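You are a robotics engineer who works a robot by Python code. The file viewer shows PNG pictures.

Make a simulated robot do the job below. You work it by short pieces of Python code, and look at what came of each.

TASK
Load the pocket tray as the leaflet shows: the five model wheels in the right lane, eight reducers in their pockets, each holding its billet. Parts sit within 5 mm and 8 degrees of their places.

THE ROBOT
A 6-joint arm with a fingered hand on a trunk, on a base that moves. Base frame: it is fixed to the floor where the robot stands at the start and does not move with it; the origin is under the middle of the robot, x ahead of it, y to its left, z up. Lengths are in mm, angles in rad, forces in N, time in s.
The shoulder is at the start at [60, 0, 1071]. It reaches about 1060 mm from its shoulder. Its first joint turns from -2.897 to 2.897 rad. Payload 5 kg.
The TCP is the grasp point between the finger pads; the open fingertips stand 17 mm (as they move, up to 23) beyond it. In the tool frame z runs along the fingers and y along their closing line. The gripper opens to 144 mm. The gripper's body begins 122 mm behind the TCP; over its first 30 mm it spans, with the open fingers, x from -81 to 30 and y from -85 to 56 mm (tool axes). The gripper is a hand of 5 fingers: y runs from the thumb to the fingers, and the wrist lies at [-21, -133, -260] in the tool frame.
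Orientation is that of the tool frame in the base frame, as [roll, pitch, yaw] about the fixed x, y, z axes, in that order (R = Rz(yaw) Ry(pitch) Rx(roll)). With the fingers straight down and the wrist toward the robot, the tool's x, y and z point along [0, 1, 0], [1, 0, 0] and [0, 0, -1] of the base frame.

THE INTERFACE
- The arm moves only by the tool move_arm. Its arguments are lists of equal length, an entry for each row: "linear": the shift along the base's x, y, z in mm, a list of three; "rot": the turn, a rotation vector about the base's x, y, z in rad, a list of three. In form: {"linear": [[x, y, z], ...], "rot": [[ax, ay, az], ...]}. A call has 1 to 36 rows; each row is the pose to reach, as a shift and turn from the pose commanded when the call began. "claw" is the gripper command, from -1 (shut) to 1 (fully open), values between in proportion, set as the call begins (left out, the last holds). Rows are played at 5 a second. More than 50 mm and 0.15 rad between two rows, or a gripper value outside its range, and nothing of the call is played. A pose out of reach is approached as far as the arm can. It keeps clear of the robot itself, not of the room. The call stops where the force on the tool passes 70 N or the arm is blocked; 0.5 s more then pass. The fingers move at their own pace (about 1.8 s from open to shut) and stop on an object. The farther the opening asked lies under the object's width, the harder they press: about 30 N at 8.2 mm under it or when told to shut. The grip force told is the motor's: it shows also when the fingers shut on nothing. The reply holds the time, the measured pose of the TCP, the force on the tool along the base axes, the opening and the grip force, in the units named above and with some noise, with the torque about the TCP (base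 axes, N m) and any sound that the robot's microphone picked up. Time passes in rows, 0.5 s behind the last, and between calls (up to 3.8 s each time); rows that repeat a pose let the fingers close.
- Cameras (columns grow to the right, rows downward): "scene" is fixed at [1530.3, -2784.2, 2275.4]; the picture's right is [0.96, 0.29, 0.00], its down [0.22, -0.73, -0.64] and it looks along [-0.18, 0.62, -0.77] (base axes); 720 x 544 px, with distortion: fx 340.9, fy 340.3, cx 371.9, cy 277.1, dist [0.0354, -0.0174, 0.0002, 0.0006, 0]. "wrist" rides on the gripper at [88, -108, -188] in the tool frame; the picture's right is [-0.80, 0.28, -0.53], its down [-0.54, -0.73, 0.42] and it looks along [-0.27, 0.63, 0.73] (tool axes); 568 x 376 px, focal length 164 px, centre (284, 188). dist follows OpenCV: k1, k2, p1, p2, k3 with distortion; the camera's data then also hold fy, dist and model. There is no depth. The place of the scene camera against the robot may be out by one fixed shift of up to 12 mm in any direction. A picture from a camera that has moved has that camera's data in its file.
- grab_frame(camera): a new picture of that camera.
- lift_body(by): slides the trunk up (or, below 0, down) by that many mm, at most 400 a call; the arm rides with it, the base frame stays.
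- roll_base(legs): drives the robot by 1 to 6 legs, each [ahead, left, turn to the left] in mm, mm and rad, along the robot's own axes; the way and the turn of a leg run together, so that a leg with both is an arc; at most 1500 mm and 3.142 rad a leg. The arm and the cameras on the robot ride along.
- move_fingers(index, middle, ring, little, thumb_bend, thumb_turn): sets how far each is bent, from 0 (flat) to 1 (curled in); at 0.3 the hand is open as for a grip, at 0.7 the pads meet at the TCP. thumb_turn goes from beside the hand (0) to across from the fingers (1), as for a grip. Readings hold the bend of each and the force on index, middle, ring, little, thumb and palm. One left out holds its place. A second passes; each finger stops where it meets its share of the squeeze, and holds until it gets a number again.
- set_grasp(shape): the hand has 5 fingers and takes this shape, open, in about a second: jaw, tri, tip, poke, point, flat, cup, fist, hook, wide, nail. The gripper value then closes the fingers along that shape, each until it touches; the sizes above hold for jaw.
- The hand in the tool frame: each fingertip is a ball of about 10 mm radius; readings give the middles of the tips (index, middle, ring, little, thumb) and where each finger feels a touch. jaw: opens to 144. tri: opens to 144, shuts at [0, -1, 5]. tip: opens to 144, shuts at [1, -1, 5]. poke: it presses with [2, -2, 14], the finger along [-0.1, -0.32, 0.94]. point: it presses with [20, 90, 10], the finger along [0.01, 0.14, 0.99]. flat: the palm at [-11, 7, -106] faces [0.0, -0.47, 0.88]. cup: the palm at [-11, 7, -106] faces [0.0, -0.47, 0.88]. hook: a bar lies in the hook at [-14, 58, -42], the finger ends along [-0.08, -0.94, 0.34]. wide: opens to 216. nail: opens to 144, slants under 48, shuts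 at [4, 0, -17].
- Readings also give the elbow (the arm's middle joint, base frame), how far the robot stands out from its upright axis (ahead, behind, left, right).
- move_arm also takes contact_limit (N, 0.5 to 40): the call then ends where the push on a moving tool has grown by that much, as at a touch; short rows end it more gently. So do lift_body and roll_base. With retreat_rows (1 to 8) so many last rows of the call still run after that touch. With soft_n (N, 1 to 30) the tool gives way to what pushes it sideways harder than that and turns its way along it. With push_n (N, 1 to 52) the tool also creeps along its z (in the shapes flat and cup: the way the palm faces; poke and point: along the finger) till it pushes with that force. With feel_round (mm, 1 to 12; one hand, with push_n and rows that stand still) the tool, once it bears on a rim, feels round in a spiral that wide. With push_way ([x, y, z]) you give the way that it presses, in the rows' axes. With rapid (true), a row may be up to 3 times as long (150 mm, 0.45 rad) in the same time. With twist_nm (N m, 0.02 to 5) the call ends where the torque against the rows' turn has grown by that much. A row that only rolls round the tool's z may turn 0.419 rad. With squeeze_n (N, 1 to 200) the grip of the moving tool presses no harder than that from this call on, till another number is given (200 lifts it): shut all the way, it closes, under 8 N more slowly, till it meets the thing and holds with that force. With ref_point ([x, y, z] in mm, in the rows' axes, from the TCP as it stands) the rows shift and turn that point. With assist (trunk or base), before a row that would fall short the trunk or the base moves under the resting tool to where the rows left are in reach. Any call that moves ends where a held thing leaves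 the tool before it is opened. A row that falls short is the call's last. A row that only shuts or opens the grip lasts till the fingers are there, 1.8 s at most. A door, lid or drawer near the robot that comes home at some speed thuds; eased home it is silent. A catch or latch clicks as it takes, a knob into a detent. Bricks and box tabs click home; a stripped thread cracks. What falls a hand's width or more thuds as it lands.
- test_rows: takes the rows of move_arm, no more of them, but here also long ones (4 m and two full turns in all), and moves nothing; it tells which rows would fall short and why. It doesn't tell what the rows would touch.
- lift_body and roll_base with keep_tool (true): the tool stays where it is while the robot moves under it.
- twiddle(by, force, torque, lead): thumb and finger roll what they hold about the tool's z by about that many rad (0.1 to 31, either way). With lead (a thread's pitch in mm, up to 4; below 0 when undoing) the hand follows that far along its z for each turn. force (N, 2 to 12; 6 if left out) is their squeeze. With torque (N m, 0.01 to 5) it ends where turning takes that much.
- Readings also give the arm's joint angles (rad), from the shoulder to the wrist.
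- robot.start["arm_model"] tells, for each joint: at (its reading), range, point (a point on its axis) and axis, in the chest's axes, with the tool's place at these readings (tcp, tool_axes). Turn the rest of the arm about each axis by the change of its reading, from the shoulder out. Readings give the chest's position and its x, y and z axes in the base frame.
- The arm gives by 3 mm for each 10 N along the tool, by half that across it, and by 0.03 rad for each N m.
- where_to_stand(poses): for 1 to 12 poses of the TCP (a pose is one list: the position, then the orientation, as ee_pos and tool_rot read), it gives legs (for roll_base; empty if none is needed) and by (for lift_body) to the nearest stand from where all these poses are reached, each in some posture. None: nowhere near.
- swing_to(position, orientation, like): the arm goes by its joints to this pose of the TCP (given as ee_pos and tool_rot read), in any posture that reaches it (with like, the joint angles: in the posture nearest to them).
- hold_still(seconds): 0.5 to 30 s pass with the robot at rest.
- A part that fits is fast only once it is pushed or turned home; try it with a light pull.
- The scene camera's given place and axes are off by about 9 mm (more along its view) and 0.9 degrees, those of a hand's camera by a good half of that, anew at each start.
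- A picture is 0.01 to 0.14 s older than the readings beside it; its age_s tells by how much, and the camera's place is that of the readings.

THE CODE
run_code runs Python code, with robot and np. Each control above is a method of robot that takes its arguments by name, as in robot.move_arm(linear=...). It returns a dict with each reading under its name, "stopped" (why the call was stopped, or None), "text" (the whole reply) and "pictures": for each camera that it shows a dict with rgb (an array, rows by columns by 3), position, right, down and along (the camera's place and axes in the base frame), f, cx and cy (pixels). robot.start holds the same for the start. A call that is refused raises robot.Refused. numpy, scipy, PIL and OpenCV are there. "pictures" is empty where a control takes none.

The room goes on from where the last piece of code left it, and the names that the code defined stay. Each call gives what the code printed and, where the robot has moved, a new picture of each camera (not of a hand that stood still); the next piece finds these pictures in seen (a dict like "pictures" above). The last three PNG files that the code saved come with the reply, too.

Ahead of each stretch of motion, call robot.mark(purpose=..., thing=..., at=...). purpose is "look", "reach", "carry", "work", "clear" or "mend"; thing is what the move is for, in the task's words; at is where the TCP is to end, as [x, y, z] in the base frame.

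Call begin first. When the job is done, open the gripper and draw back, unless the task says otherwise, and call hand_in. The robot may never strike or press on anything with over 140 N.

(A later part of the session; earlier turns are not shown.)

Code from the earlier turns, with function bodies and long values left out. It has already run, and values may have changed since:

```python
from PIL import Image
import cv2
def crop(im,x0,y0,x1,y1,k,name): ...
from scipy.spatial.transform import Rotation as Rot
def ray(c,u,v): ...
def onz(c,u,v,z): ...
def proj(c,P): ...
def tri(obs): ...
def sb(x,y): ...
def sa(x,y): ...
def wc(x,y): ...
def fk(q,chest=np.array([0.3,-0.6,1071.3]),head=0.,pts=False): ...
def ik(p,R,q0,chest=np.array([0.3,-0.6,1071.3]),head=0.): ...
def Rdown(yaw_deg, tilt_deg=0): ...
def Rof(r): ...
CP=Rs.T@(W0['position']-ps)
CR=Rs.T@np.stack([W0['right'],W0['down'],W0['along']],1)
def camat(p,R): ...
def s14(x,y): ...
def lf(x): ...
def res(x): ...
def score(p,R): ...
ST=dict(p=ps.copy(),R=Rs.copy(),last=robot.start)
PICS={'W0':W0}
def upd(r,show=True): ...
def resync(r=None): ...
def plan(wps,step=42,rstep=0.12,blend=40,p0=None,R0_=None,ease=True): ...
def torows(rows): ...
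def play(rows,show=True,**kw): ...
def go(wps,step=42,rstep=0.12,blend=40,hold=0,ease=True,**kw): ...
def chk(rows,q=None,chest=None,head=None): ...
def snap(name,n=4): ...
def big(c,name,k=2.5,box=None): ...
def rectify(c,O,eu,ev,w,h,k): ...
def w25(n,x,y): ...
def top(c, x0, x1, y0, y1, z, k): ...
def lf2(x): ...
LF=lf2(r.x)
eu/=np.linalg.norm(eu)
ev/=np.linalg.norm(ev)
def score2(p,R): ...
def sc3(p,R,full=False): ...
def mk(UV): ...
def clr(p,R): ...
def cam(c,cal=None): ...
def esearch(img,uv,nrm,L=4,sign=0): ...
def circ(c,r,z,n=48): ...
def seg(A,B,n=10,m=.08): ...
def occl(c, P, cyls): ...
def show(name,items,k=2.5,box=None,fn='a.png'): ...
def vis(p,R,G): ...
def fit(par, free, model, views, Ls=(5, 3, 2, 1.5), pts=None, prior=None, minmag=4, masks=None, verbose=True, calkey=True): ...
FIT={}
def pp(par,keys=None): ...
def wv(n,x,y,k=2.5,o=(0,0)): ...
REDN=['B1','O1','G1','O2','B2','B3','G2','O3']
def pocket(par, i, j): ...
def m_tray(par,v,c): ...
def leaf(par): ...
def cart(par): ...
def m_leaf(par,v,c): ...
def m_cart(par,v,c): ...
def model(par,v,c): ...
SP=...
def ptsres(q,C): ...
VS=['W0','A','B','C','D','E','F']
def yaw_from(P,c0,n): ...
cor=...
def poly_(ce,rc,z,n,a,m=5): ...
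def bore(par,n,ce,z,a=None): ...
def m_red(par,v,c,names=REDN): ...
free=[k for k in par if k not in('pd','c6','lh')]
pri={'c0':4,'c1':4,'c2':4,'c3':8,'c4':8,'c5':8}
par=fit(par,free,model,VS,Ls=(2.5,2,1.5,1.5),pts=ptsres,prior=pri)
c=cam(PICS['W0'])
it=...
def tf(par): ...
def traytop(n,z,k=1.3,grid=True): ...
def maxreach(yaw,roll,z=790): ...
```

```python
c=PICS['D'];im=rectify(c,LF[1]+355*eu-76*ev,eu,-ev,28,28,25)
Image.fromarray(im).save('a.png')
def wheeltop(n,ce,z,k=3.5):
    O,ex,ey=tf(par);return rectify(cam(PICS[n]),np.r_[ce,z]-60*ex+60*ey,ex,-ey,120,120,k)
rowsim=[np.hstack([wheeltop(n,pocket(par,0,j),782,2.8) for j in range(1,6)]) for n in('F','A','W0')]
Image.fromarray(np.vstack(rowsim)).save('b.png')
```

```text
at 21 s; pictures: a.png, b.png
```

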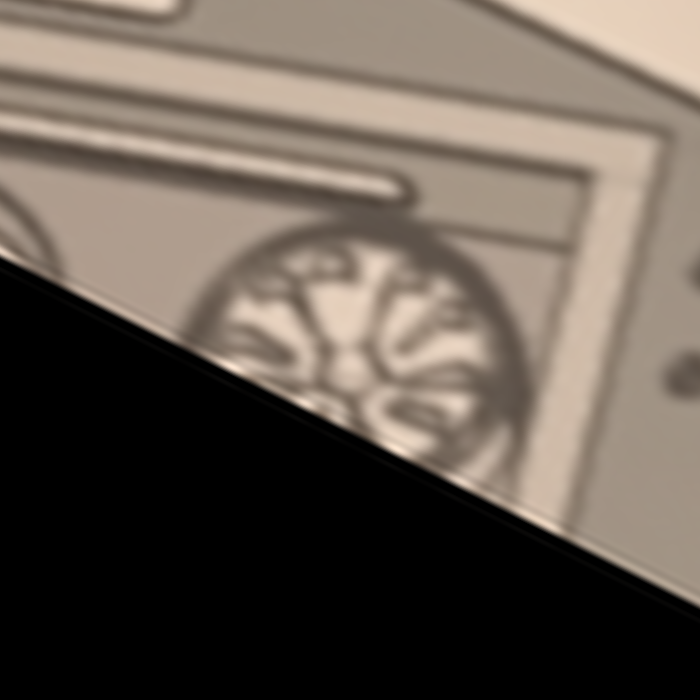

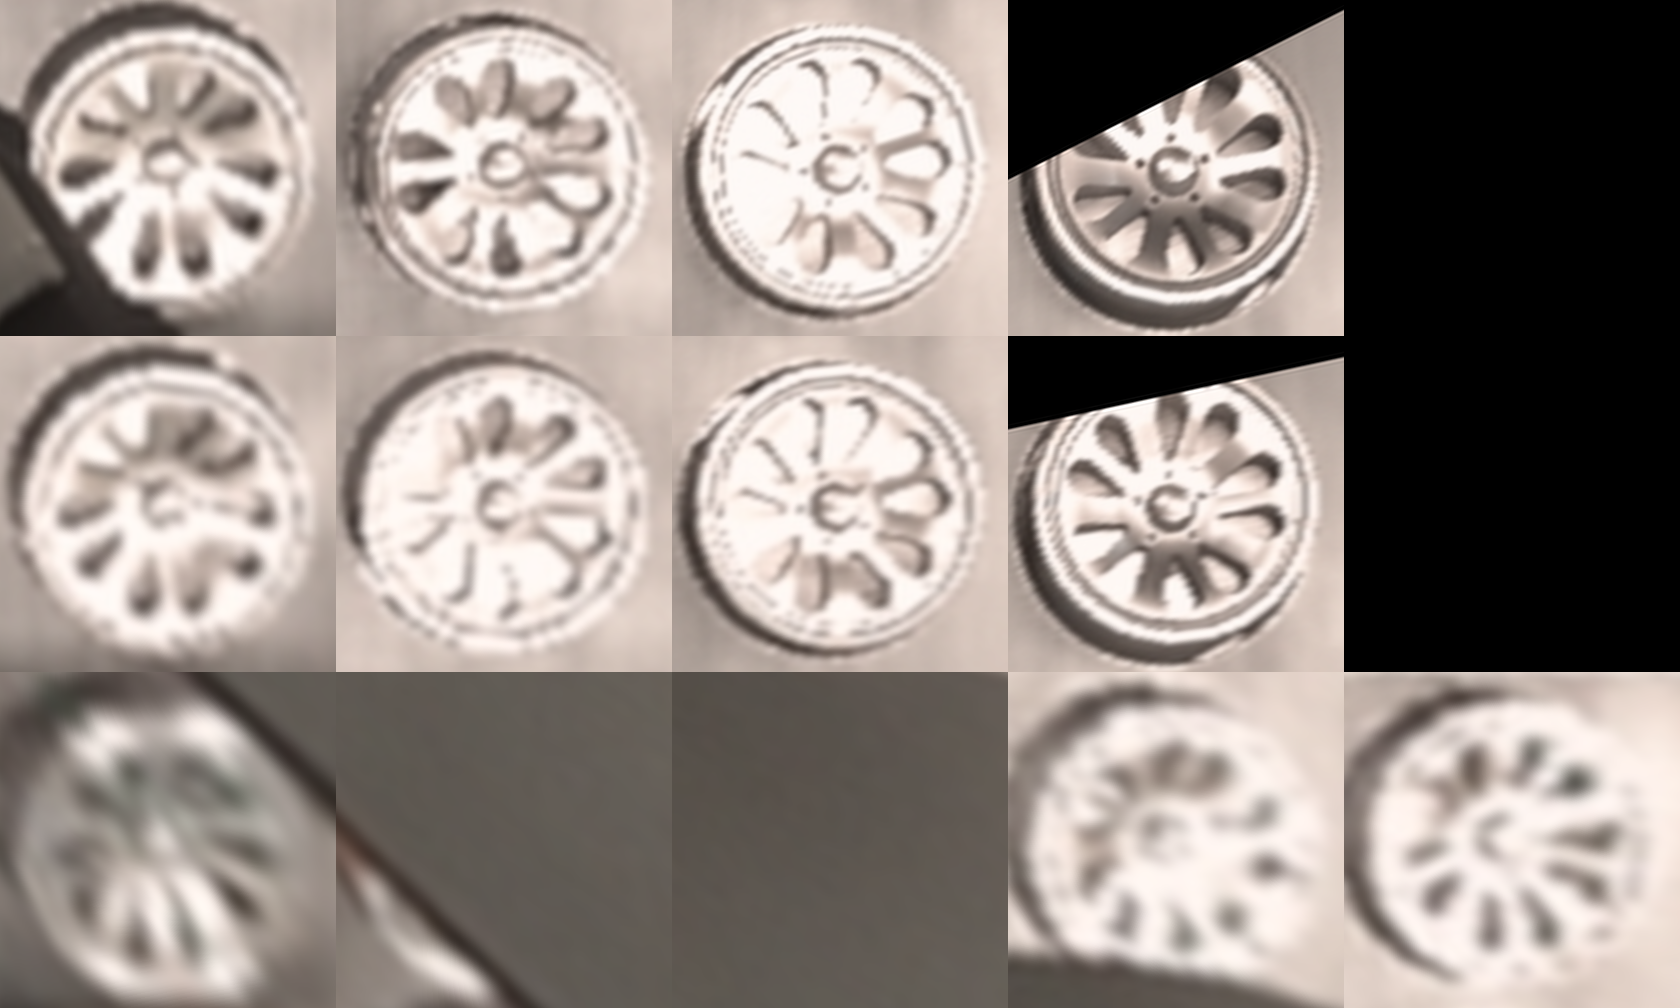

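```python
def Rg(yaw,roll=0,tilt=0): return Rdown(yaw)@Rot.from_euler('y',np.radians(roll)).as_matrix()@Rot.from_euler('x',-np.radians(tilt)).as_matrix()
def claw(mm): return float(np.clip(-1+2*mm/144,-1,1))
qn=np.array(ST['last']['joint angles'])
for base,js in(((65,20),(5,4,3,2)),((52,-140),(3,2,1))):
  for j in js:
    for roll in(15,20):
        q,e=ik(np.r_[pocket(par,2,j),790],Rg(-54,roll),[0,1,0,.8,-.6,.9,.7],np.r_[base,1071]);print(base,j,roll,q.round(2).tolist(),round(e,1))
robot.mark(purpose='reach',thing='model wheel',at=[739,112,795])
r=upd(robot.roll_base(legs=[[65,20,0]]));print(r['robot x, y, heading'],r['chest position'],r['stands out']);resync()
r=upd(robot.set_grasp(shape='tip'));print(r['text']);resync()
G1=(np.array([742,40,900.]),Rg(-35,18))
rows=plan([G1]);chk(rows)
r=play(rows,claw=claw(120));print(r['text']);big(snap('G',6),'a.png')
```

```text
(65, 20) 5 15 [-0.17, 1.4, 0.0, 0.4, -0.89, 1.06, 1.19] 0.0
(65, 20) 5 20 [-0.15, 1.26, 0.0, 0.69, -0.9, 0.83, 1.41] 0.0
(65, 20) 4 15 [-0.01, 1.24, 0.0, 0.7, -0.82, 0.81, 1.2] 0.0
(65, 20) 4 20 [0.01, 1.17, 0.0, 0.86, -0.82, 0.64, 1.35] 0.0
(65, 20) 3 15 [0.16, 1.24, 0.0, 0.7, -0.69, 0.72, 1.01] 0.0
(65, 20) 3 20 [0.18, 1.18, 0.0, 0.84, -0.63, 0.56, 1.1] 0.0
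(65, 20) 2 15 [0.32, 1.4, 0.0, 0.4, -0.5, 0.81, 0.66] 0.0
(65, 20) 2 20 [0.34, 1.31, 0.0, 0.6, -0.38, 0.61, 0.71] 0.0
(52, -140) 3 15 [-0.06, 1.27, 0.0, 0.65, -0.85, 0.87, 1.22] 0.0
(52, -140) 3 20 [-0.04, 1.19, 0.0, 0.82, -0.85, 0.69, 1.38] 0.0
(52, -140) 2 15 [0.11, 1.23, 0.0, 0.72, -0.73, 0.74, 1.08] 0.0
(52, -140) 2 20 [0.13, 1.17, 0.0, 0.86, -0.7, 0.57, 1.19] 0.0
(52, -140) 1 15 [0.27, 1.32, 0.0, 0.55, -0.55, 0.74, 0.79] 0.0
(52, -140) 1 20 [0.3, 1.25, 0.0, 0.7, -0.46, 0.58, 0.84] 0.0
t 22.2 stop None p [757.5, -278.7, 945.2] F [0.7, -1.0, -0.2] T [0.0, 0.0, 0.04] open 144.0 grip 0.0 ff [0.0, 0.0, 0.1, 0.0, 0.0, 0.1] {}
[65.1, 15.3, -0.001] [66.1, 19.6, 1070.9] [789.0, 319.0, 319.0, 402.0]
t 23.1 stop None p [757.5, -278.9, 945.7] F [1.1, 1.3, -0.4] T [0.0, -0.01, 0.01] open 144.0 grip 0.0 ff [0.1, 0.0, 0.0, 0.1, 0.1, 0.1] {}
clock: 23.1
ee_pos: [757.5, -278.9, 945.7]
tool_rot: [-3.141, 0.0, 1.133]
wrist_force: [1.1, 1.3, -0.4]
ft_torque: [0.0, -0.01, 0.01]
opening: 144.0
grip_force: 0.0
shape: tip
bend: [0.3, 0.9, 0.93, 0.93, 0.31, 0.97]
finger forces: [0.1, 0.0, 0.0, 0.1, 0.1, 0.1]
fingertips: [[0.6, 81.2, 3.7], [-13.3, -4.8, -60.2], [-36.9, -10.1, -74.3], [-51.0, -13.6, -79.4], [0.1, -82.7, 2.7]]
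joint angles: [0.482, 0.447, 0.0, 1.634, -0.059, 0.48, -0.215]
elbow: [289.4, -66.7, 1373.3]
trunk travel left (down, up): [-480.0, 110.0]
robot x, y, heading: [65.2, 15.3, -0.001]
stands out: [781.0, 319.0, 319.0, 393.0]
chest position: [66.0, 19.6, 1070.9]
chest axes: [[1.0, 0.0001, -0.0011], [-0.0001, 1.0, 0.0004], [0.0011, -0.0004, 1.0]]
err 0.0 maxdq 0.36 end [-0.   0.3  0.   2.1 -1.1  0.2  1.7] min [-0.   0.3  0.   1.7 -1.1  0.2 -0.1] max [ 0.5  0.4  0.   2.1 -0.1  0.5  1.7]
t 26.0 stop None p [738.4, 37.9, 900.6] F [-0.3, 0.1, -0.2] T [0.0, -0.01, -0.02] open 120.7 grip 0.2 ff [0.0, 0.1, 0.0, 0.0, 0.0, 0.0] {}
clock: 26.0
ee_pos: [738.4, 37.9, 900.6]
tool_rot: [-3.141, -0.313, 0.958]
wrist_force: [-0.3, 0.1, -0.2]
ft_torque: [0.0, -0.01, -0.02]
opening: 120.7
grip_force: 0.2
shape: tip
bend: [0.36, 0.93, 0.95, 0.96, 0.37, 0.98]
finger forces: [0.0, 0.1, 0.0, 0.0, 0.0, 0.0]
fingertips: [[0.7, 69.8, 6.7], [-13.6, -4.3, -66.9], [-36.2, -10.0, -79.1], [-51.4, -11.3, -88.5], [-0.1, -71.0, 3.2]]
joint angles: [-0.028, 0.257, 0.0, 2.096, -1.089, 0.22, 1.658]
elbow: [251.1, 22.4, 1402.5]
joints allow a turn about the tool's z of: [3.491, -0.175]
trunk travel left (down, up): [-480.0, 110.0]
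robot x, y, heading: [65.1, 15.3, -0.001]
stands out: [748.0, 319.0, 319.0, 319.0]
chest position: [65.6, 20.2, 1070.6]
chest axes: [[1.0, 0.0001, -0.001], [-0.0001, 1.0, -0.0004], [0.001, 0.0004, 1.0]]
at 26 s; pictures: scene, wrist, a.png
```

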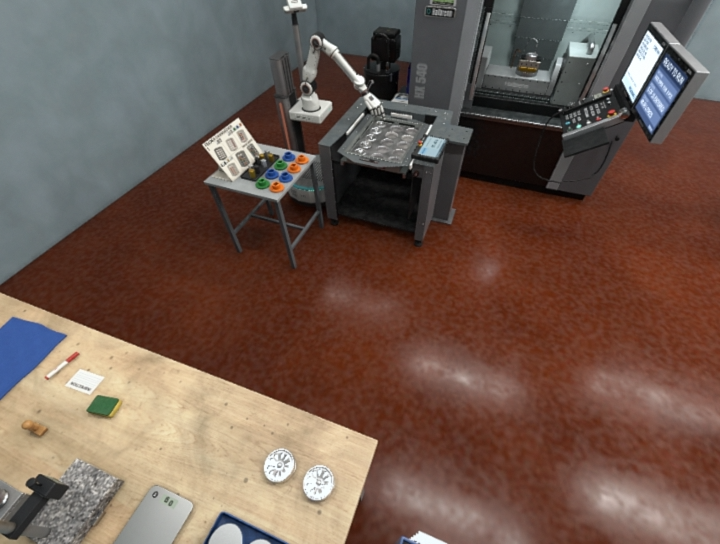

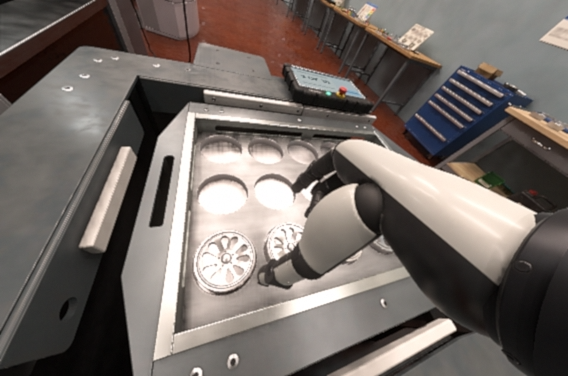

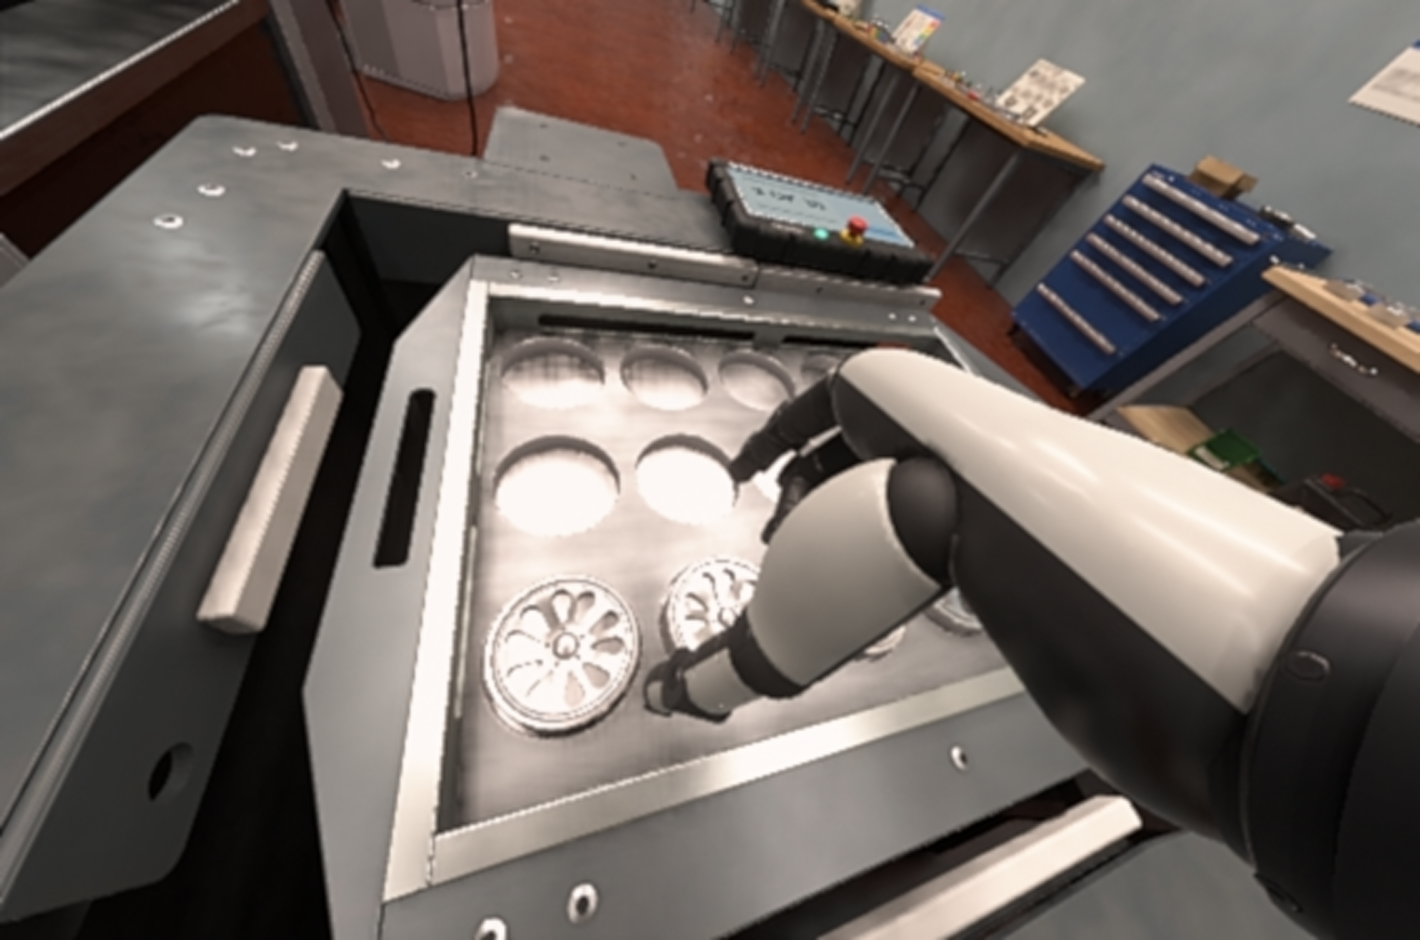

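```python
def mkDT(poly,k=2.5):
    m=np.zeros((376,568),np.uint8);cv2.fillPoly(m,[(np.array(poly)/k).astype(np.int32)],1)
    f=(1-m).astype(np.uint8);f[0]=f[-1]=0;f[:,0]=f[:,-1]=0
    return cv2.distanceTransform(f,cv2.DIST_L2,5)
DT120=mkDT([(642,705),(645,675),(680,645),(745,605),(762,535),(775,480),(728,480),(745,435),(830,368),(860,345),(920,345),(1340,530),(1420,515),(1420,940),(1230,900),(1050,735),(940,600),(800,698),(720,722)])
PICS['G']['DT']=DT120
r=ST['last'];w=r['pictures']['wrist'];print(Rof(r).T@(w['position']-np.array(r['ee_pos'])),CP)
def toolpose(c):
    M=np.stack([c['right'],c['down'],c['along']],1);u,_,vt=np.linalg.svd(M@CR.T);R=u@vt
    return c['position']-R@CP,R
print(toolpose(PICS['G'])[0],toolpose(PICS['F'])[0],toolpose(PICS['E'])[0])
def m_walls(par,v,c):
    O,ex,ey=tf(par);z=np.array([0,0,par['wz']]);f=lambda x,y:O+x*ex+y*ey+z
    return [seg(f(par['wl'],-300),f(par['wl'],300),24)+(True,.7),seg(f(par['wl']-18,-300),f(par['wl']-18,300),24)+(True,.7),seg(f(-220,par['wb']),f(200,par['wb']),16)+(v in('W0','G'),.7),seg(f(par['wr'],-300),f(par['wr'],300),20)+(True,.5)]
def m_tray(par,v,c):
    o=[]
    for i in (1,2):
        for j in range(1,6):
            P,T=circ(pocket(par,i,j),par['pr'],par['tz'],32);ok=True
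            if v=='W0' and c is not None: ok=(((P[:,:2]-pocket(par,i,j))@np.array([.6,-.8]))>0)&(j==5)
            o.append((P,T,ok,1.))
    return o
def model(par,v,c):
    o=[]
    if v in('W0','A','F','G'): o+=m_tray(par,v,c)+m_walls(par,v,c)
    if v in('A','B','E'): o+=m_red(par,v,c)
    if v in('B','C','D','E'): o+=m_leaf(par,v,c)+m_cart(par,v,c)
    return o
par.update(wz=811.,wl=-230.,wb=308.,wr=212.)
SP['s4'].append(('G',959/2.5,757/2.5));SP['s5'].append(('G',892/2.5,316/2.5));SP['s6'].append(('G',913/2.5,317/2.5))
SP['s7']=[('W0',197/7+220,708/7+105),('G',490/2.5,937/2.5)];SP['s8']=[('W0',277/7+220,764/7+105),('G',582/2.5,904/2.5)]
VS=['W0','A','B','C','D','E','F','G'];free=[k for k in par if k not in('pd','c6','lh')]
par=fit(par,free,model,VS,Ls=(3,2,1.5),pts=ptsres,prior=pri);pp(par)
show('G',[(FIT['uv']['G'],(0,255,0)),(FIT['D']['G'][1],(255,0,0))],5,(150,100,420,370),'a.png');
```

```text
Traceback (most recent call last):
  File "code24", line 8, in <module>
    r=ST['last'];w=r['pictures']['wrist'];print(Rof(r).T@(w['position']-np.array(r['ee_pos'])),CP)
                   ~~~~~~~~~~~~~^^^^^^^^^
KeyError: 'wrist'
at 26 s; pictures: none, as the robot has not moved
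```

```python
print(r['pictures'].keys())
def toolpose(c):
    M=np.stack([c['right'],c['down'],c['along']],1);u,_,vt=np.linalg.svd(M@CR.T);R=u@vt
    return c['position']-R@CP,R
print(toolpose(PICS['G'])[0],toolpose(PICS['F'])[0],toolpose(PICS['E'])[0])
print(np.array([robot.grab_frame(camera='wrist')['pictures']['wrist']['position'] for i in range(4)]))
def m_walls(par,v,c):
    O,ex,ey=tf(par);z=np.array([0,0,par['wz']]);f=lambda x,y:O+x*ex+y*ey+z
    return [seg(f(par['wl'],-300),f(par['wl'],300),24)+(True,.7),seg(f(par['wl']-18,-300),f(par['wl']-18,300),24)+(True,.7),seg(f(-220,par['wb']),f(200,par['wb']),16)+(v in('W0','G'),.7),seg(f(par['wr'],-300),f(par['wr'],300),20)+(True,.5)]
def m_tray(par,v,c):
    o=[]
    for i in (1,2):
        for j in range(1,6):
            P,T=circ(pocket(par,i,j),par['pr'],par['tz'],32);ok=True
            if v=='W0' and c is not None: ok=(((P[:,:2]-pocket(par,i,j))@np.array([.6,-.8]))>0)&(j==5)
            o.append((P,T,ok,1.))
    return o
def model(par,v,c):
    o=[]
    if v in('W0','A','F','G'): o+=m_tray(par,v,c)+m_walls(par,v,c)
    if v in('A','B','E'): o+=m_red(par,v,c)
    if v in('B','C','D','E'): o+=m_leaf(par,v,c)+m_cart(par,v,c)
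    return o
par.update(wz=811.,wl=-230.,wb=308.,wr=212.)
SP['s4'].append(('G',959/2.5,757/2.5));SP['s5'].append(('G',892/2.5,316/2.5));SP['s6'].append(('G',913/2.5,317/2.5))
SP['s7']=[('W0',197/7+220,708/7+105),('G',490/2.5,937/2.5)];SP['s8']=[('W0',277/7+220,764/7+105),('G',582/2.5,904/2.5)]
VS=['W0','A','B','C','D','E','F','G'];free=[k for k in par if k not in('pd','c6','lh')]
par=fit(par,free,model,VS,Ls=(3,2,1.5),pts=ptsres,prior=pri);pp(par)
show('G',[(FIT['uv']['G'],(0,255,0)),(FIT['D']['G'][1],(255,0,0))],5,(150,100,420,370),'a.png');
```

```text
dict_keys([])
[736.2  38.5 901.8] [ 690.6 -299.6  947.2] [  -1.7 -500.  1041.7]
[[ 664.4  121.6 1105.1]
 [ 664.4  121.6 1105.1]
 [ 664.4  121.6 1105.1]
 [ 664.4  121.6 1105.1]]
{'W0': (77, 0.28), 'A': (442, 0.22), 'B': (582, 0.17), 'C': (90, 0.18), 'D': (13, 0.11), 'E': (607, 0.18), 'F': (338, 0.29), 'G': (224, 0.23), 'pts': (54, 0.33), 'prior': (7, 0.3)}
{'c0': -5.82, 'c1': 0.89, 'c2': 2.05, 'c3': 0.02, 'c4': -8.06, 'c5': -6.46, 'c6': 0.0, 'tx': 869.71, 'ty': -136.57, 'tyaw': -3.94, 'px': 145.9, 'py': 124.51, 'pr': 54.81, 'tz': 761.96, 'pd': 18.0, 'cz': 751.59, 'fr': 51.84, 'ft': 10.65, 'br': 28.45, 'bh': 41.43, 'B1x': 165.84, 'B1y': -585.62, 'O1x': 284.1, 'O1y': -593.97, 'G1x': 157.05, 'G1y': -715.74, 'O2x': 275.18, 'O2y': -723.97, 'B2x': 148.23, 'B2y': -845.37, 'B3x': 266.26, 'B3y': -853.7, 'G2x': 139.03, 'G2y': -975.43, 'O3x': 257.22, 'O3y': -983.47, 'lx': -88.11, 'ly': -993.61, 'lz': 765.97, 'lyaw': -4.4, 'llean': 29.96, 'lw': 412.08, 'lh': 297.0, 'kx': 358.69, 'ky': -483.98, 'kyaw': -4.11, 'kw': 624.71, 'kl': 619.22, 'O1a': 19.64, 'O2a': 41.26, 'O3a': 21.77, 'G1a': -37.08, 'G2a': -46.58, 'rB': 21.12, 'rO': 22.53, 'rG': 19.75, 'wz': 810.89, 'wl': -232.09, 'wb': 312.3, 'wr': 205.3}
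at 26 s; pictures: a.png
```

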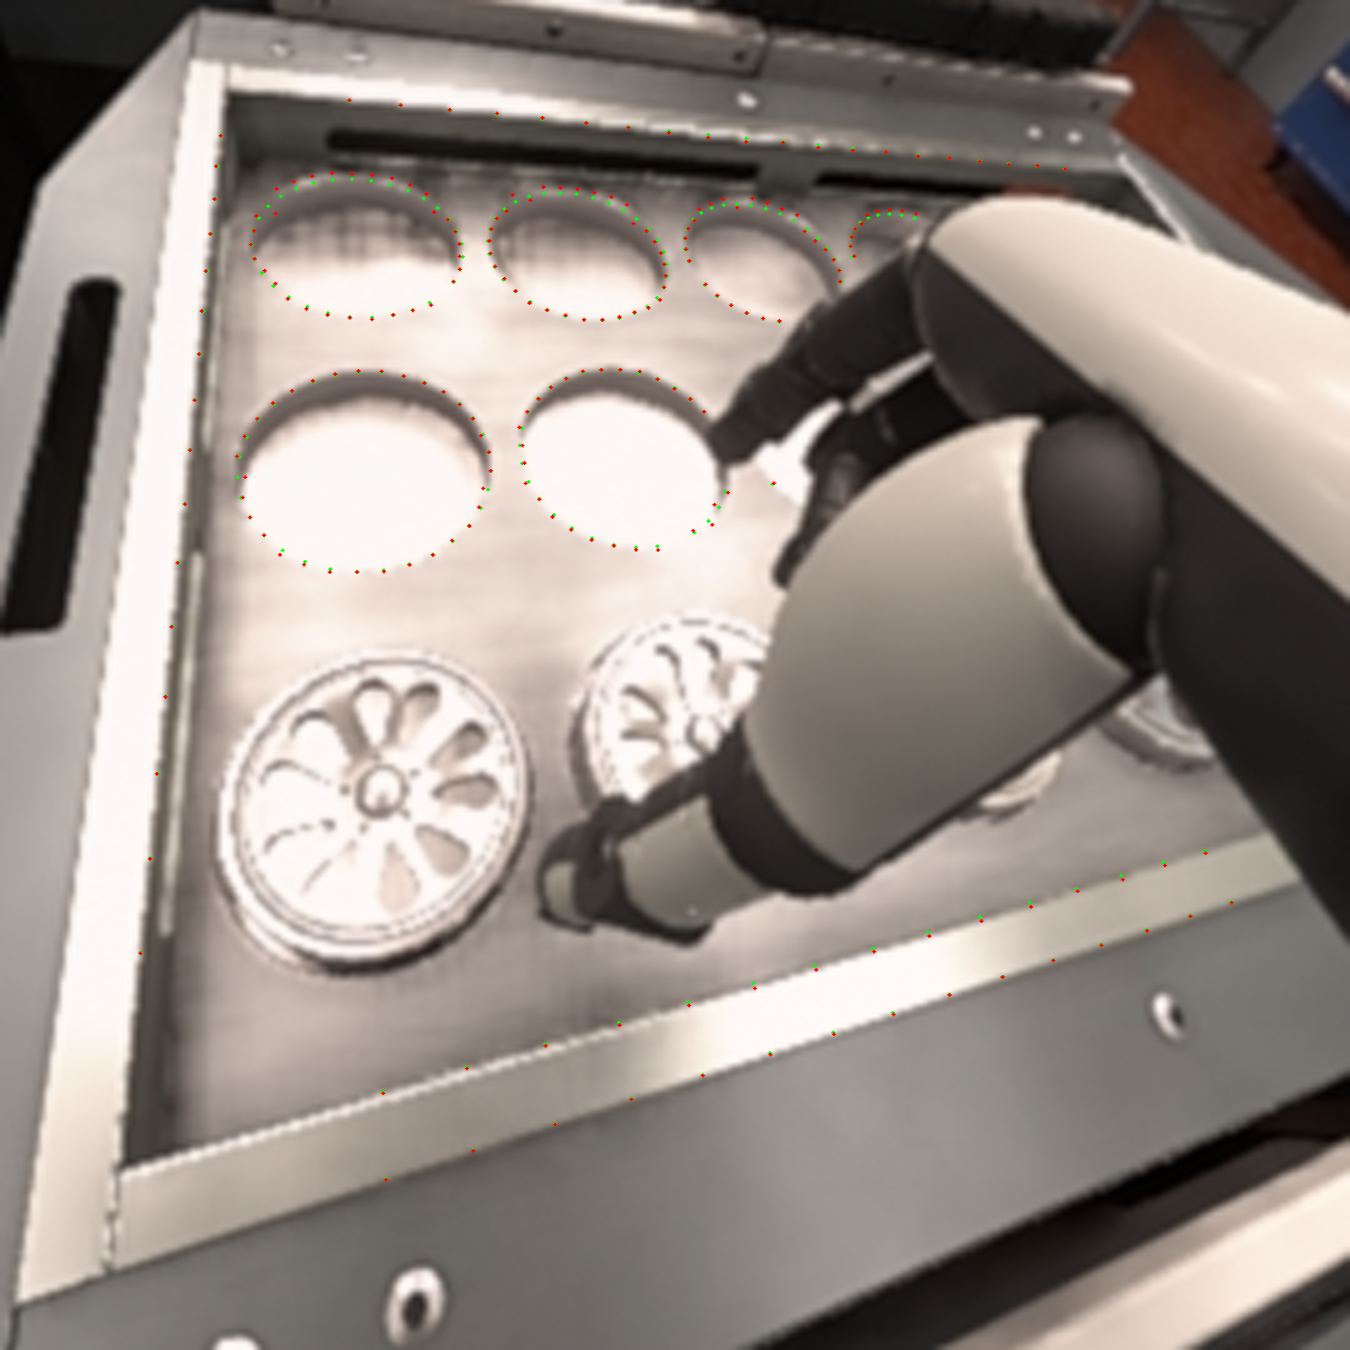

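```python
g=robot.grab_frame(camera='wrist');print(g['text'],g['taken'],{k:v for k,v in g['pictures']['wrist'].items() if k!='rgb'})
c2=snap('G2',6);c2['DT']=DT120
print({k:v for k,v in PICS['G'].items() if k not in('rgb','DT')})
print({k:v for k,v in seen['wrist'].items() if k not in('rgb','DT')})
a=cv2.cvtColor(PICS['G']['rgb'],cv2.COLOR_RGB2GRAY);b=cv2.cvtColor(c2['rgb'],cv2.COLOR_RGB2GRAY)
p0=cv2.goodFeaturesToTrack(a,60,.05,10,mask=(DT120>10).astype(np.uint8));p1,s_,_=cv2.calcOpticalFlowPyrLK(a,b,p0,None)
print(np.median(p1-p0,0).round(3).tolist(),np.abs(p1-p0).max())
print(Rof(ST['last']).T@(c2['position']-np.array(ST['last']['ee_pos'])))
M=np.stack([c2['right'],c2['down'],c2['along']],1);print((Rot.from_matrix(M@CR.T@Rof(ST['last']).T).as_rotvec()*1e3))
```

```text
taken  {'position': array([ 664.4,  121.6, 1105.1]), 'right': array([-0.3, -0.9,  0.3]), 'down': array([-0.8,  0.1, -0.6]), 'along': array([ 0.5, -0.4, -0.8]), 'f': 164.3, 'cx': 284.0, 'cy': 188.0, 'age_s': 0.039}
{'position': array([ 664.4,  121.6, 1105.1]), 'right': array([-0.3, -0.9,  0.3]), 'down': array([-0.8,  0.1, -0.6]), 'along': array([ 0.5, -0.4, -0.8]), 'f': 164.3, 'cx': 284.0, 'cy': 188.0, 'age_s': 0.039}
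{'position': array([ 664.4,  121.6, 1105.1]), 'right': array([-0.3, -0.9,  0.3]), 'down': array([-0.8,  0.1, -0.6]), 'along': array([ 0.5, -0.4, -0.8]), 'f': 164.3, 'cx': 284.0, 'cy': 188.0, 'age_s': 0.039}
[[0.00800000037997961, 0.014000000432133675]] 0.24169922
[  87.6 -108.8 -186.5]
[-1.8  0.7 -0.8]
at 26 s; pictures: none, as the robot has not moved
```

```python
RD={'W0':[502.8,142.4,1038.2],'A':[609.1,-300.9,1029.4],'B':[230.8,-659.4,1010.1],'C':[-77.9,-562.4,1075.3],'D':[-325.3,-509.8,1005.0],'E':[-1.9,-500.7,1040.8],'F':[692.3,-300.2,944.8],'G':[738.4,37.9,900.6]}
for k,v in RD.items():
    p_,R_=toolpose(PICS[k]);print(k,R_.T@(PICS[k]['position']-v),PICS[k].get('age_s'))
# per-view free shift, to see which view disagrees
def tryfit(vfree,cal0=None,extra=(),sig=3):
    q=dict(par)
    for v in vfree:
        for a in 'xyz': q[v+'_'+a]=0.
    for i in range(6): q['c%d'%i]=0.
    fr=[k for k in q if k not in('pd','c6','lh')]+list(extra)
    pr=dict(pri);pr.update({v+'_'+a:sig for v in vfree for a in 'xyz'})
    q2=dict(q);q2.update({'c%d'%i:par['c%d'%i] for i in range(6)})
    global PRI0
    return q,q2,fr,pr
import inspect
src='''
def fit2(par,free,model,views,prior,mean,**kw):
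    pts=kw.pop('pts',None)
    def pts2(q,C):
        a=pts(q,C) if pts else np.zeros(0)
        return np.r_[a,[(q[k]-mean.get(k,0.))/s*.3 for k,s in prior.items() if k in free]]
    return fit(par,free,model,views,pts=pts2,**kw)
'''
exec(src)
q,q2,fr,pr=tryfit(['G'],sig=10)
pa=fit2(q2,fr,model,VS,pr,{},Ls=(2,1.5),pts=ptsres);pp(pa,[k for k in pa if k[0] in'ctpw' or '_' in k])
q,q2,fr,pr=tryfit(VS,sig=1.)
pb=fit2(q2,fr,model,VS,pr,{},Ls=(2,1.5),pts=ptsres);pp(pb,[k for k in pb if k[0] in'ctpw' or '_' in k])
```

```text
W0 [  87.6 -106.6 -185.4] 0.034
A [  88.4 -108.9 -186.9] 0.029
B [  85.7 -104.2 -186.7] 0.05
C [  86.1 -106.7 -187.3] 0.029
D [  87.6 -108.1 -187. ] 0.025
E [  87.3 -107.1 -186.3] 0.021
F [  87.5 -108.3 -187.7] 0.047
G [  87.2 -108.7 -186.8] 0.039
{'W0': (77, 0.22), 'A': (443, 0.18), 'B': (582, 0.14), 'C': (90, 0.11), 'D': (15, 0.19), 'E': (604, 0.15), 'F': (338, 0.28), 'G': (226, 0.23), 'pts': (63, 0.24), 'prior': (1, 0.0)}
{'c0': -1.78, 'c1': 4.54, 'c2': 0.86, 'c3': 0.84, 'c4': -1.61, 'c5': 2.14, 'c6': 0.0, 'tx': 863.94, 'ty': -143.29, 'tyaw': -4.43, 'px': 144.02, 'py': 122.67, 'pr': 54.02, 'tz': 771.01, 'pd': 18.0, 'cz': 755.33, 'wz': 810.77, 'wl': -227.93, 'wb': 308.83, 'wr': 214.63, 'G_x': 4.9, 'G_y': -5.99, 'G_z': 1.04}
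{'W0': (77, 0.18), 'A': (442, 0.16), 'B': (582, 0.13), 'C': (90, 0.08), 'D': (22, 0.09), 'E': (603, 0.14), 'F': (340, 0.25), 'G': (224, 0.22), 'pts': (84, 0.17), 'prior': (1, 0.0)}
{'c0': -1.24, 'c1': 0.83, 'c2': -0.8, 'c3': -0.75, 'c4': -3.3, 'c5': -1.56, 'c6': 0.0, 'tx': 869.94, 'ty': -141.99, 'tyaw': -4.28, 'px': 146.53, 'py': 124.94, 'pr': 55.0, 'tz': 765.82, 'pd': 18.0, 'cz': 757.71, 'wz': 811.69, 'wl': -232.34, 'wb': 313.42, 'wr': 210.5, 'W0_x': -1.05, 'W0_y': 4.03, 'W0_z': 0.49, 'A_x': 0.28, 'A_y': -0.02, 'A_z': 0.01, 'B_x': 0.13, 'B_y': 0.7, 'B_z': 0.43, 'C_x': 0.32, 'C_y': -0.35, 'C_z': -0.33, 'D_x': -0.2, 'D_y': 4.58, 'D_z': -0.53, 'E_x': -0.44, 'E_y': -0.13, 'E_z': 0.78, 'F_x': 0.18, 'F_y': -1.51, 'F_z': -0.39, 'G_x': 4.83, 'G_y': -0.2, 'G_z': -0.3}
at 26 s; pictures: none, as the robot has not moved
```

```python
par=dict(pa);CAL=np.array([par['c%d'%i] for i in range(7)])
CP=np.array([87.3,-107.6,-186.8])
def balls(n,tips,cal,r=10):
    c=cam(PICS[n],cal);p_,R_=toolpose(PICS[n]);o=[]
    for t in tips:
        P=p_+R_@np.array(t);d=P-c['position'];d/=np.linalg.norm(d);e1=np.cross(d,[0,0,1.]);e1/=np.linalg.norm(e1);e2=np.cross(d,e1)
        a=np.arange(20)*np.pi/10;o.append(proj(c,P+r*(np.cos(a)[:,None]*e1+np.sin(a)[:,None]*e2)))
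    return np.vstack(o)
calb=np.array([pb['c%d'%i] for i in range(7)])
tw=robot.start['fingertips'];tw=[tw[0],tw[1],tw[2],tw[4]];tg=ST['last']['fingertips'];tg=[tg[0],tg[4]]
i1=show('W0',[(balls('W0',tw,CAL),(0,255,0)),(balls('W0',tw,calb),(255,0,0))],8,(240,160,340,310),None)
i2=show('G',[(balls('G',tg,CAL),(0,255,0)),(balls('G',tg,calb),(255,0,0))],8,(240,160,340,310),None)
Image.fromarray(np.hstack([i1,i2])).save('a.png')
```

```text
at 26 s; pictures: a.png
```

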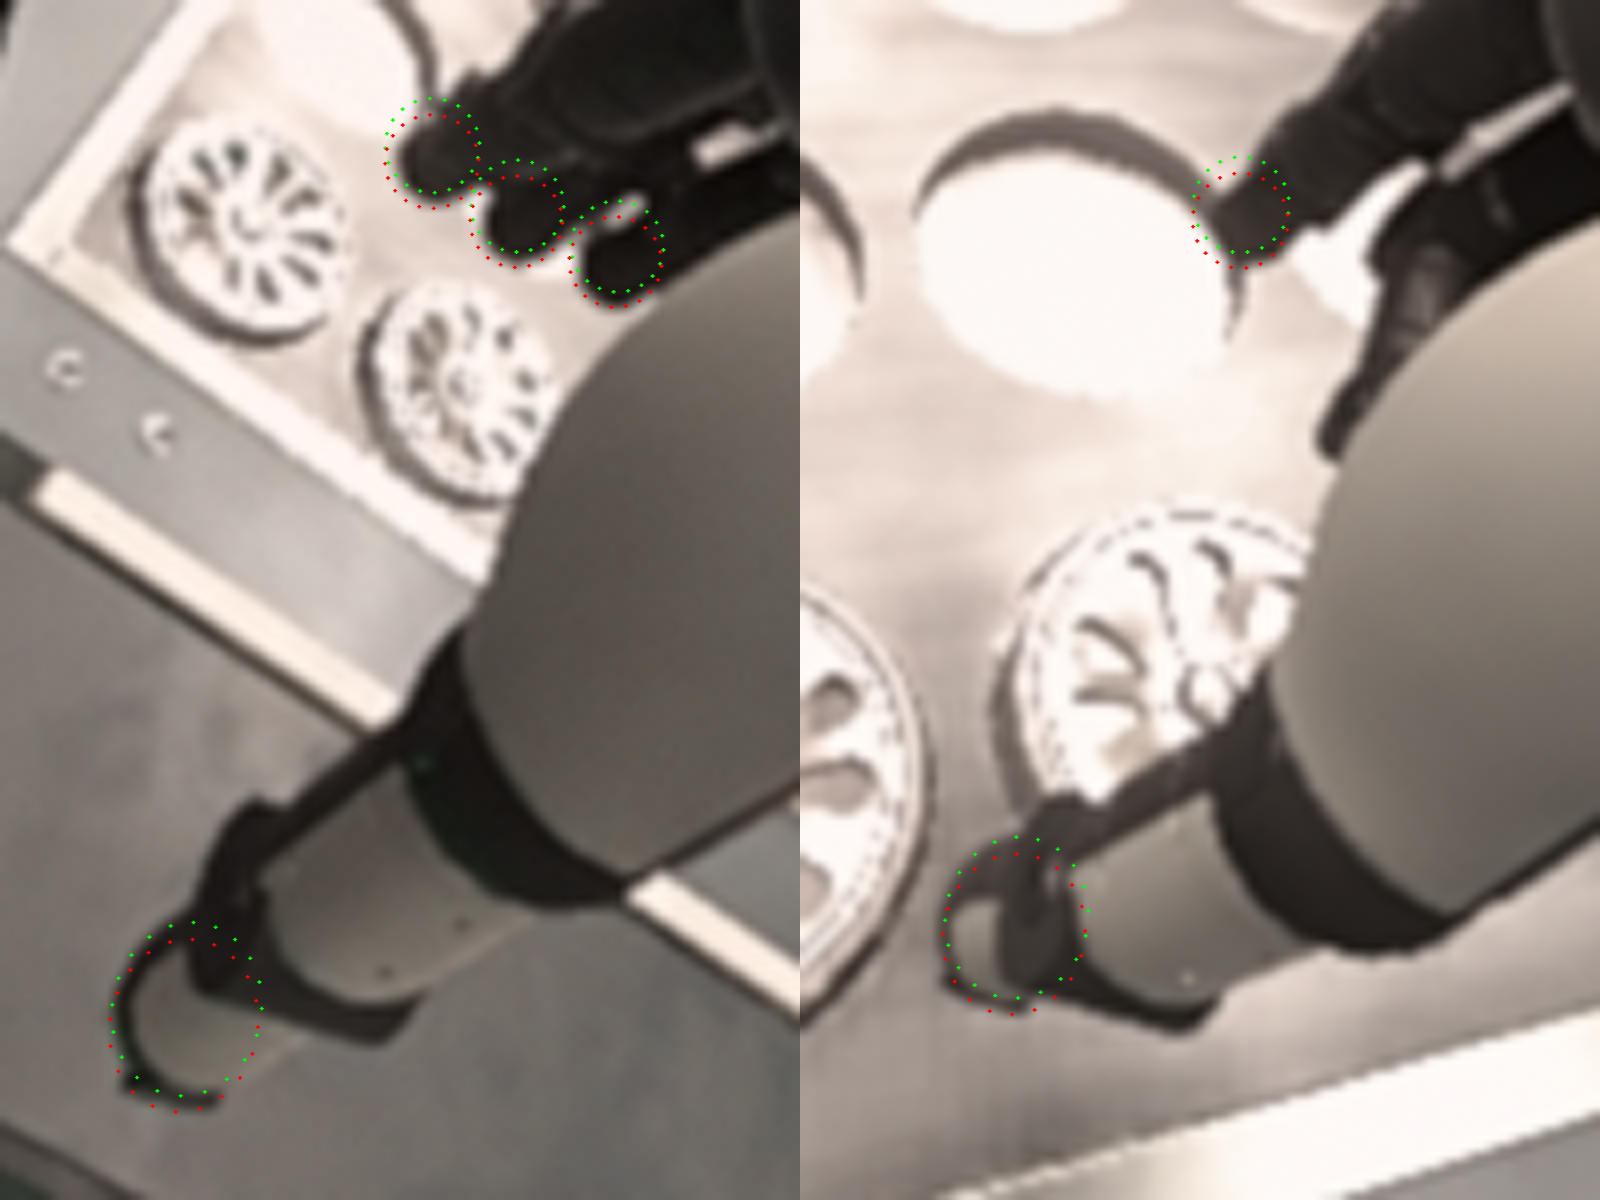

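```python
par={k:v for k,v in pb.items() if '_' not in k};CAL=calb.copy();par0=dict(par)
def loc(n,free=('tx','ty','tyaw','tz'),Ls=(5,3,2,1.5),mod=None,base=None):
    mod=mod or (lambda q,v,c:m_tray(q,v,c)+m_walls(dict(q,wz=q['tz']+45.9),v,c))
    q=fit(base or par,list(free),mod,[n],Ls=Ls);pp(q,free);print('sd',{k:round(float(v),2) for k,v in FIT['sd'].items()});return q
par=loc('G')
im=wheeltop('G',pocket(par,0,5),par['tz']+14,6).copy()
for rr in(52,55): cv2.circle(im,(360,360),rr*6,(255,0,0),1)
cv2.drawMarker(im,(360,360),(255,0,0));Image.fromarray(im).save('a.png')
for base,js in(((65,20),(5,4,3)),((52,-140),(2,1))):
  for j in js:
    for roll in(10,14,18):
        o=[]
        for i,yaw,z in((0,-30,790),(0,-46,790),(0,-62,790),(0,-46,850),(2,-46,790),(2,-46,850)):
            q,e=ik(np.r_[pocket(par,i,j),z],Rg(yaw,roll),[0,1,0,.8,-.6,.9,.7],np.r_[base,1071]);o.append((round(q[3],2),round(q[4],2),round(q[5],2),round(e)))
        print(j,roll,[tuple(map(float,x)) for x in o])
```

```text
{'G': (226, 0.2), 'prior': (1, 0.0)}
{'tx': 864.93, 'ty': -141.76, 'tyaw': -4.35, 'tz': 766.03}
sd {'tx': 0.14, 'ty': 0.13, 'tyaw': 0.04, 'tz': 0.21}
5 10 [(2.01, -1.63, 0.37, 0.0), (1.95, -1.42, 0.61, 0.0), (1.84, -1.28, 0.85, 0.0), (1.95, -1.25, 0.66, 0.0), (0.21, -0.84, 1.13, 6.0), (0.21, -0.84, 1.21, 6.0)]
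5 14 [(2.05, -1.88, 0.31, 0.0), (2.0, -1.56, 0.54, 0.0), (1.9, -1.36, 0.78, 0.0), (2.0, -1.34, 0.58, 0.0), (0.45, -0.8, 0.95, 0.0), (0.46, -0.79, 1.03, 0.0)]
5 18 [(2.08, -2.23, 0.28, 0.0), (2.05, -1.74, 0.49, 0.0), (1.96, -1.48, 0.73, 0.0), (2.05, -1.47, 0.51, 0.0), (0.66, -0.79, 0.78, 0.0), (0.67, -0.76, 0.85, 0.0)]
4 10 [(2.08, -2.05, 0.2, 0.0), (2.05, -1.63, 0.43, 0.0), (1.98, -1.41, 0.67, 0.0), (2.05, -1.32, 0.46, 0.0), (0.56, -0.75, 0.89, 0.0), (0.55, -0.73, 0.97, 0.0)]
4 14 [(2.11, 0.67, -0.18, 0.0), (2.09, -1.84, 0.38, 0.0), (2.03, -1.54, 0.6, 0.0), (2.1, -1.45, 0.38, 0.0), (0.71, -0.7, 0.74, 0.0), (0.71, -0.68, 0.82, 0.0)]
4 18 [(2.13, 0.16, -0.21, 0.0), (2.13, -2.13, 0.35, 0.0), (2.08, -1.7, 0.56, 0.0), (2.14, -1.67, 0.31, 0.0), (0.82, -0.67, 0.61, 0.0), (0.83, -0.63, 0.69, 0.0)]
3 10 [(2.04, -0.04, -0.09, 0.0), (2.05, -1.84, 0.26, 0.0), (2.01, -1.53, 0.49, 0.0), (2.05, -1.28, 0.27, 0.0), (0.55, -0.61, 0.81, 0.0), (0.55, -0.6, 0.9, 0.0)]
3 14 [(2.05, -0.62, -0.15, 0.0), (2.08, -2.23, 0.22, 0.0), (2.05, -1.71, 0.43, 0.0), (2.08, -1.46, 0.18, 0.0), (0.68, -0.53, 0.67, 0.0), (0.68, -0.52, 0.76, 0.0)]
3 18 [(2.06, -0.81, -0.24, 0.0), (2.11, 0.54, -0.22, 0.0), (2.1, -1.95, 0.39, 0.0), (2.11, -1.97, 0.11, 0.0), (0.78, -0.45, 0.56, 0.0), (0.78, -0.43, 0.64, 0.0)]
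2 10 [(2.06, 0.5, -0.11, 0.0), (2.06, -1.78, 0.31, 0.0), (2.01, -1.5, 0.54, 0.0), (2.06, -1.32, 0.32, 0.0), (0.57, -0.65, 0.82, 0.0), (0.57, -0.64, 0.91, 0.0)]
2 14 [(2.08, -0.24, -0.14, 0.0), (2.09, -2.09, 0.26, 0.0), (2.06, -1.66, 0.48, 0.0), (2.09, -1.48, 0.24, 0.0), (0.7, -0.59, 0.68, 0.0), (0.7, -0.57, 0.77, 0.0)]
2 18 [(2.09, -0.56, -0.22, 0.0), (2.12, -2.46, 0.25, 2.0), (2.1, -1.88, 0.44, 0.0), (2.13, -1.85, 0.16, 0.0), (0.8, -0.51, 0.56, 0.0), (0.81, -0.49, 0.65, 0.0)]
1 10 [(1.95, 1.74, 0.13, 0.0), (1.98, -1.94, 0.13, 0.0), (1.96, -1.56, 0.38, 0.0), (1.98, -0.95, 0.16, 0.0), (0.21, -0.5, 0.94, 2.0), (0.21, -0.51, 1.03, 2.0)]
1 14 [(1.95, 1.71, 0.22, 0.0), (2.0, 0.45, -0.11, 0.0), (2.0, -1.79, 0.31, 0.0), (2.0, -0.77, 0.06, 0.0), (0.45, -0.4, 0.76, 0.0), (0.46, -0.41, 0.84, 0.0)]
1 18 [(1.94, 1.68, 0.31, 0.0), (2.02, -0.22, -0.15, 0.0), (2.04, -2.13, 0.27, 0.0), (2.02, -1.41, -0.04, 0.0), (0.58, -0.28, 0.63, 0.0), (0.6, -0.29, 0.72, 0.0)]
at 26 s; pictures: a.png
```

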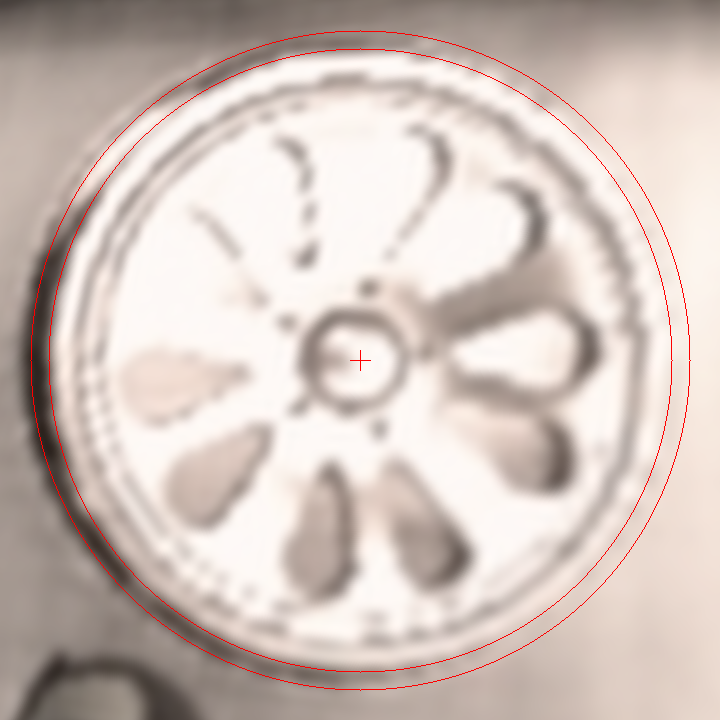

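```python
MID=np.array([0.3,-0.3,6.0])
OFF=np.zeros(3)
def setoff(n):
    global OFF
    p_,R_=toolpose(PICS[n]);OFF=ST['p']-p_;print('off',OFF,'rot',Rot.from_matrix(R_@ST['R'].T).as_rotvec()*1e3)
def tcp(P,R,mid=None): return np.array(P,float)-R@(MID if mid is None else mid)+OFF
setoff('G')
WP={5:(-40,-46,15),4:(-61.5,-48,13),3:(-57,-60,12),2:(-66,-48,12),1:(-55,-55,13)}
j=5;Rp=Rg(WP[j][0],WP[j][2],-1.8)
tgt=np.r_[pocket(par,0,j),par['tz']+10]
rows=plan([(tcp(tgt+[0,-8,70],Rp),Rp),(tcp(tgt+[0,0,28],Rp),Rp)],step=30);chk(rows)
robot.mark(purpose='reach',thing='model wheel',at=tcp(tgt,Rp).tolist())
r=play(rows+[rows[-1]]);c=snap('H');c['DT']=DT120;setoff('H');q=loc('H')
show('H',[(FIT['uv']['H'],(0,255,0)),(proj(cam(c),circ(pocket(q,0,5),52,q['tz']+14)[0]),(0,0,255))],4,(100,80,420,370),'a.png');
```

```text
off [ 4.5  1.5 -0.5] rot [-2.4  1.8 -2.5]
err 0.0 maxdq 0.12 end [-0.2  0.5  0.   2.  -1.5  0.4  2.2] min [-0.2  0.3  0.   2.  -1.5  0.2  1.7] max [-0.1  0.5  0.   2.1 -1.2  0.4  2.2]
t 27.9 stop None p [740.5, 118.4, 808.6] F [-0.9, 0.6, -0.5] T [0.01, -0.01, 0.01] open 120.7 grip 0.0 ff [0.1, 0.0, 0.0, 0.1, 0.0, 0.0] {}
off [ 4.2 -0.1  0. ] rot [-5.7  0.6 -2. ]
{'H': (251, 0.44), 'prior': (1, 0.0)}
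{'tx': 862.43, 'ty': -142.8, 'tyaw': -4.02, 'tz': 769.5}
sd {'tx': 0.22, 'ty': 0.22, 'tyaw': 0.06, 'tz': 0.19}
at 28 s; pictures: scene, wrist, a.png
```

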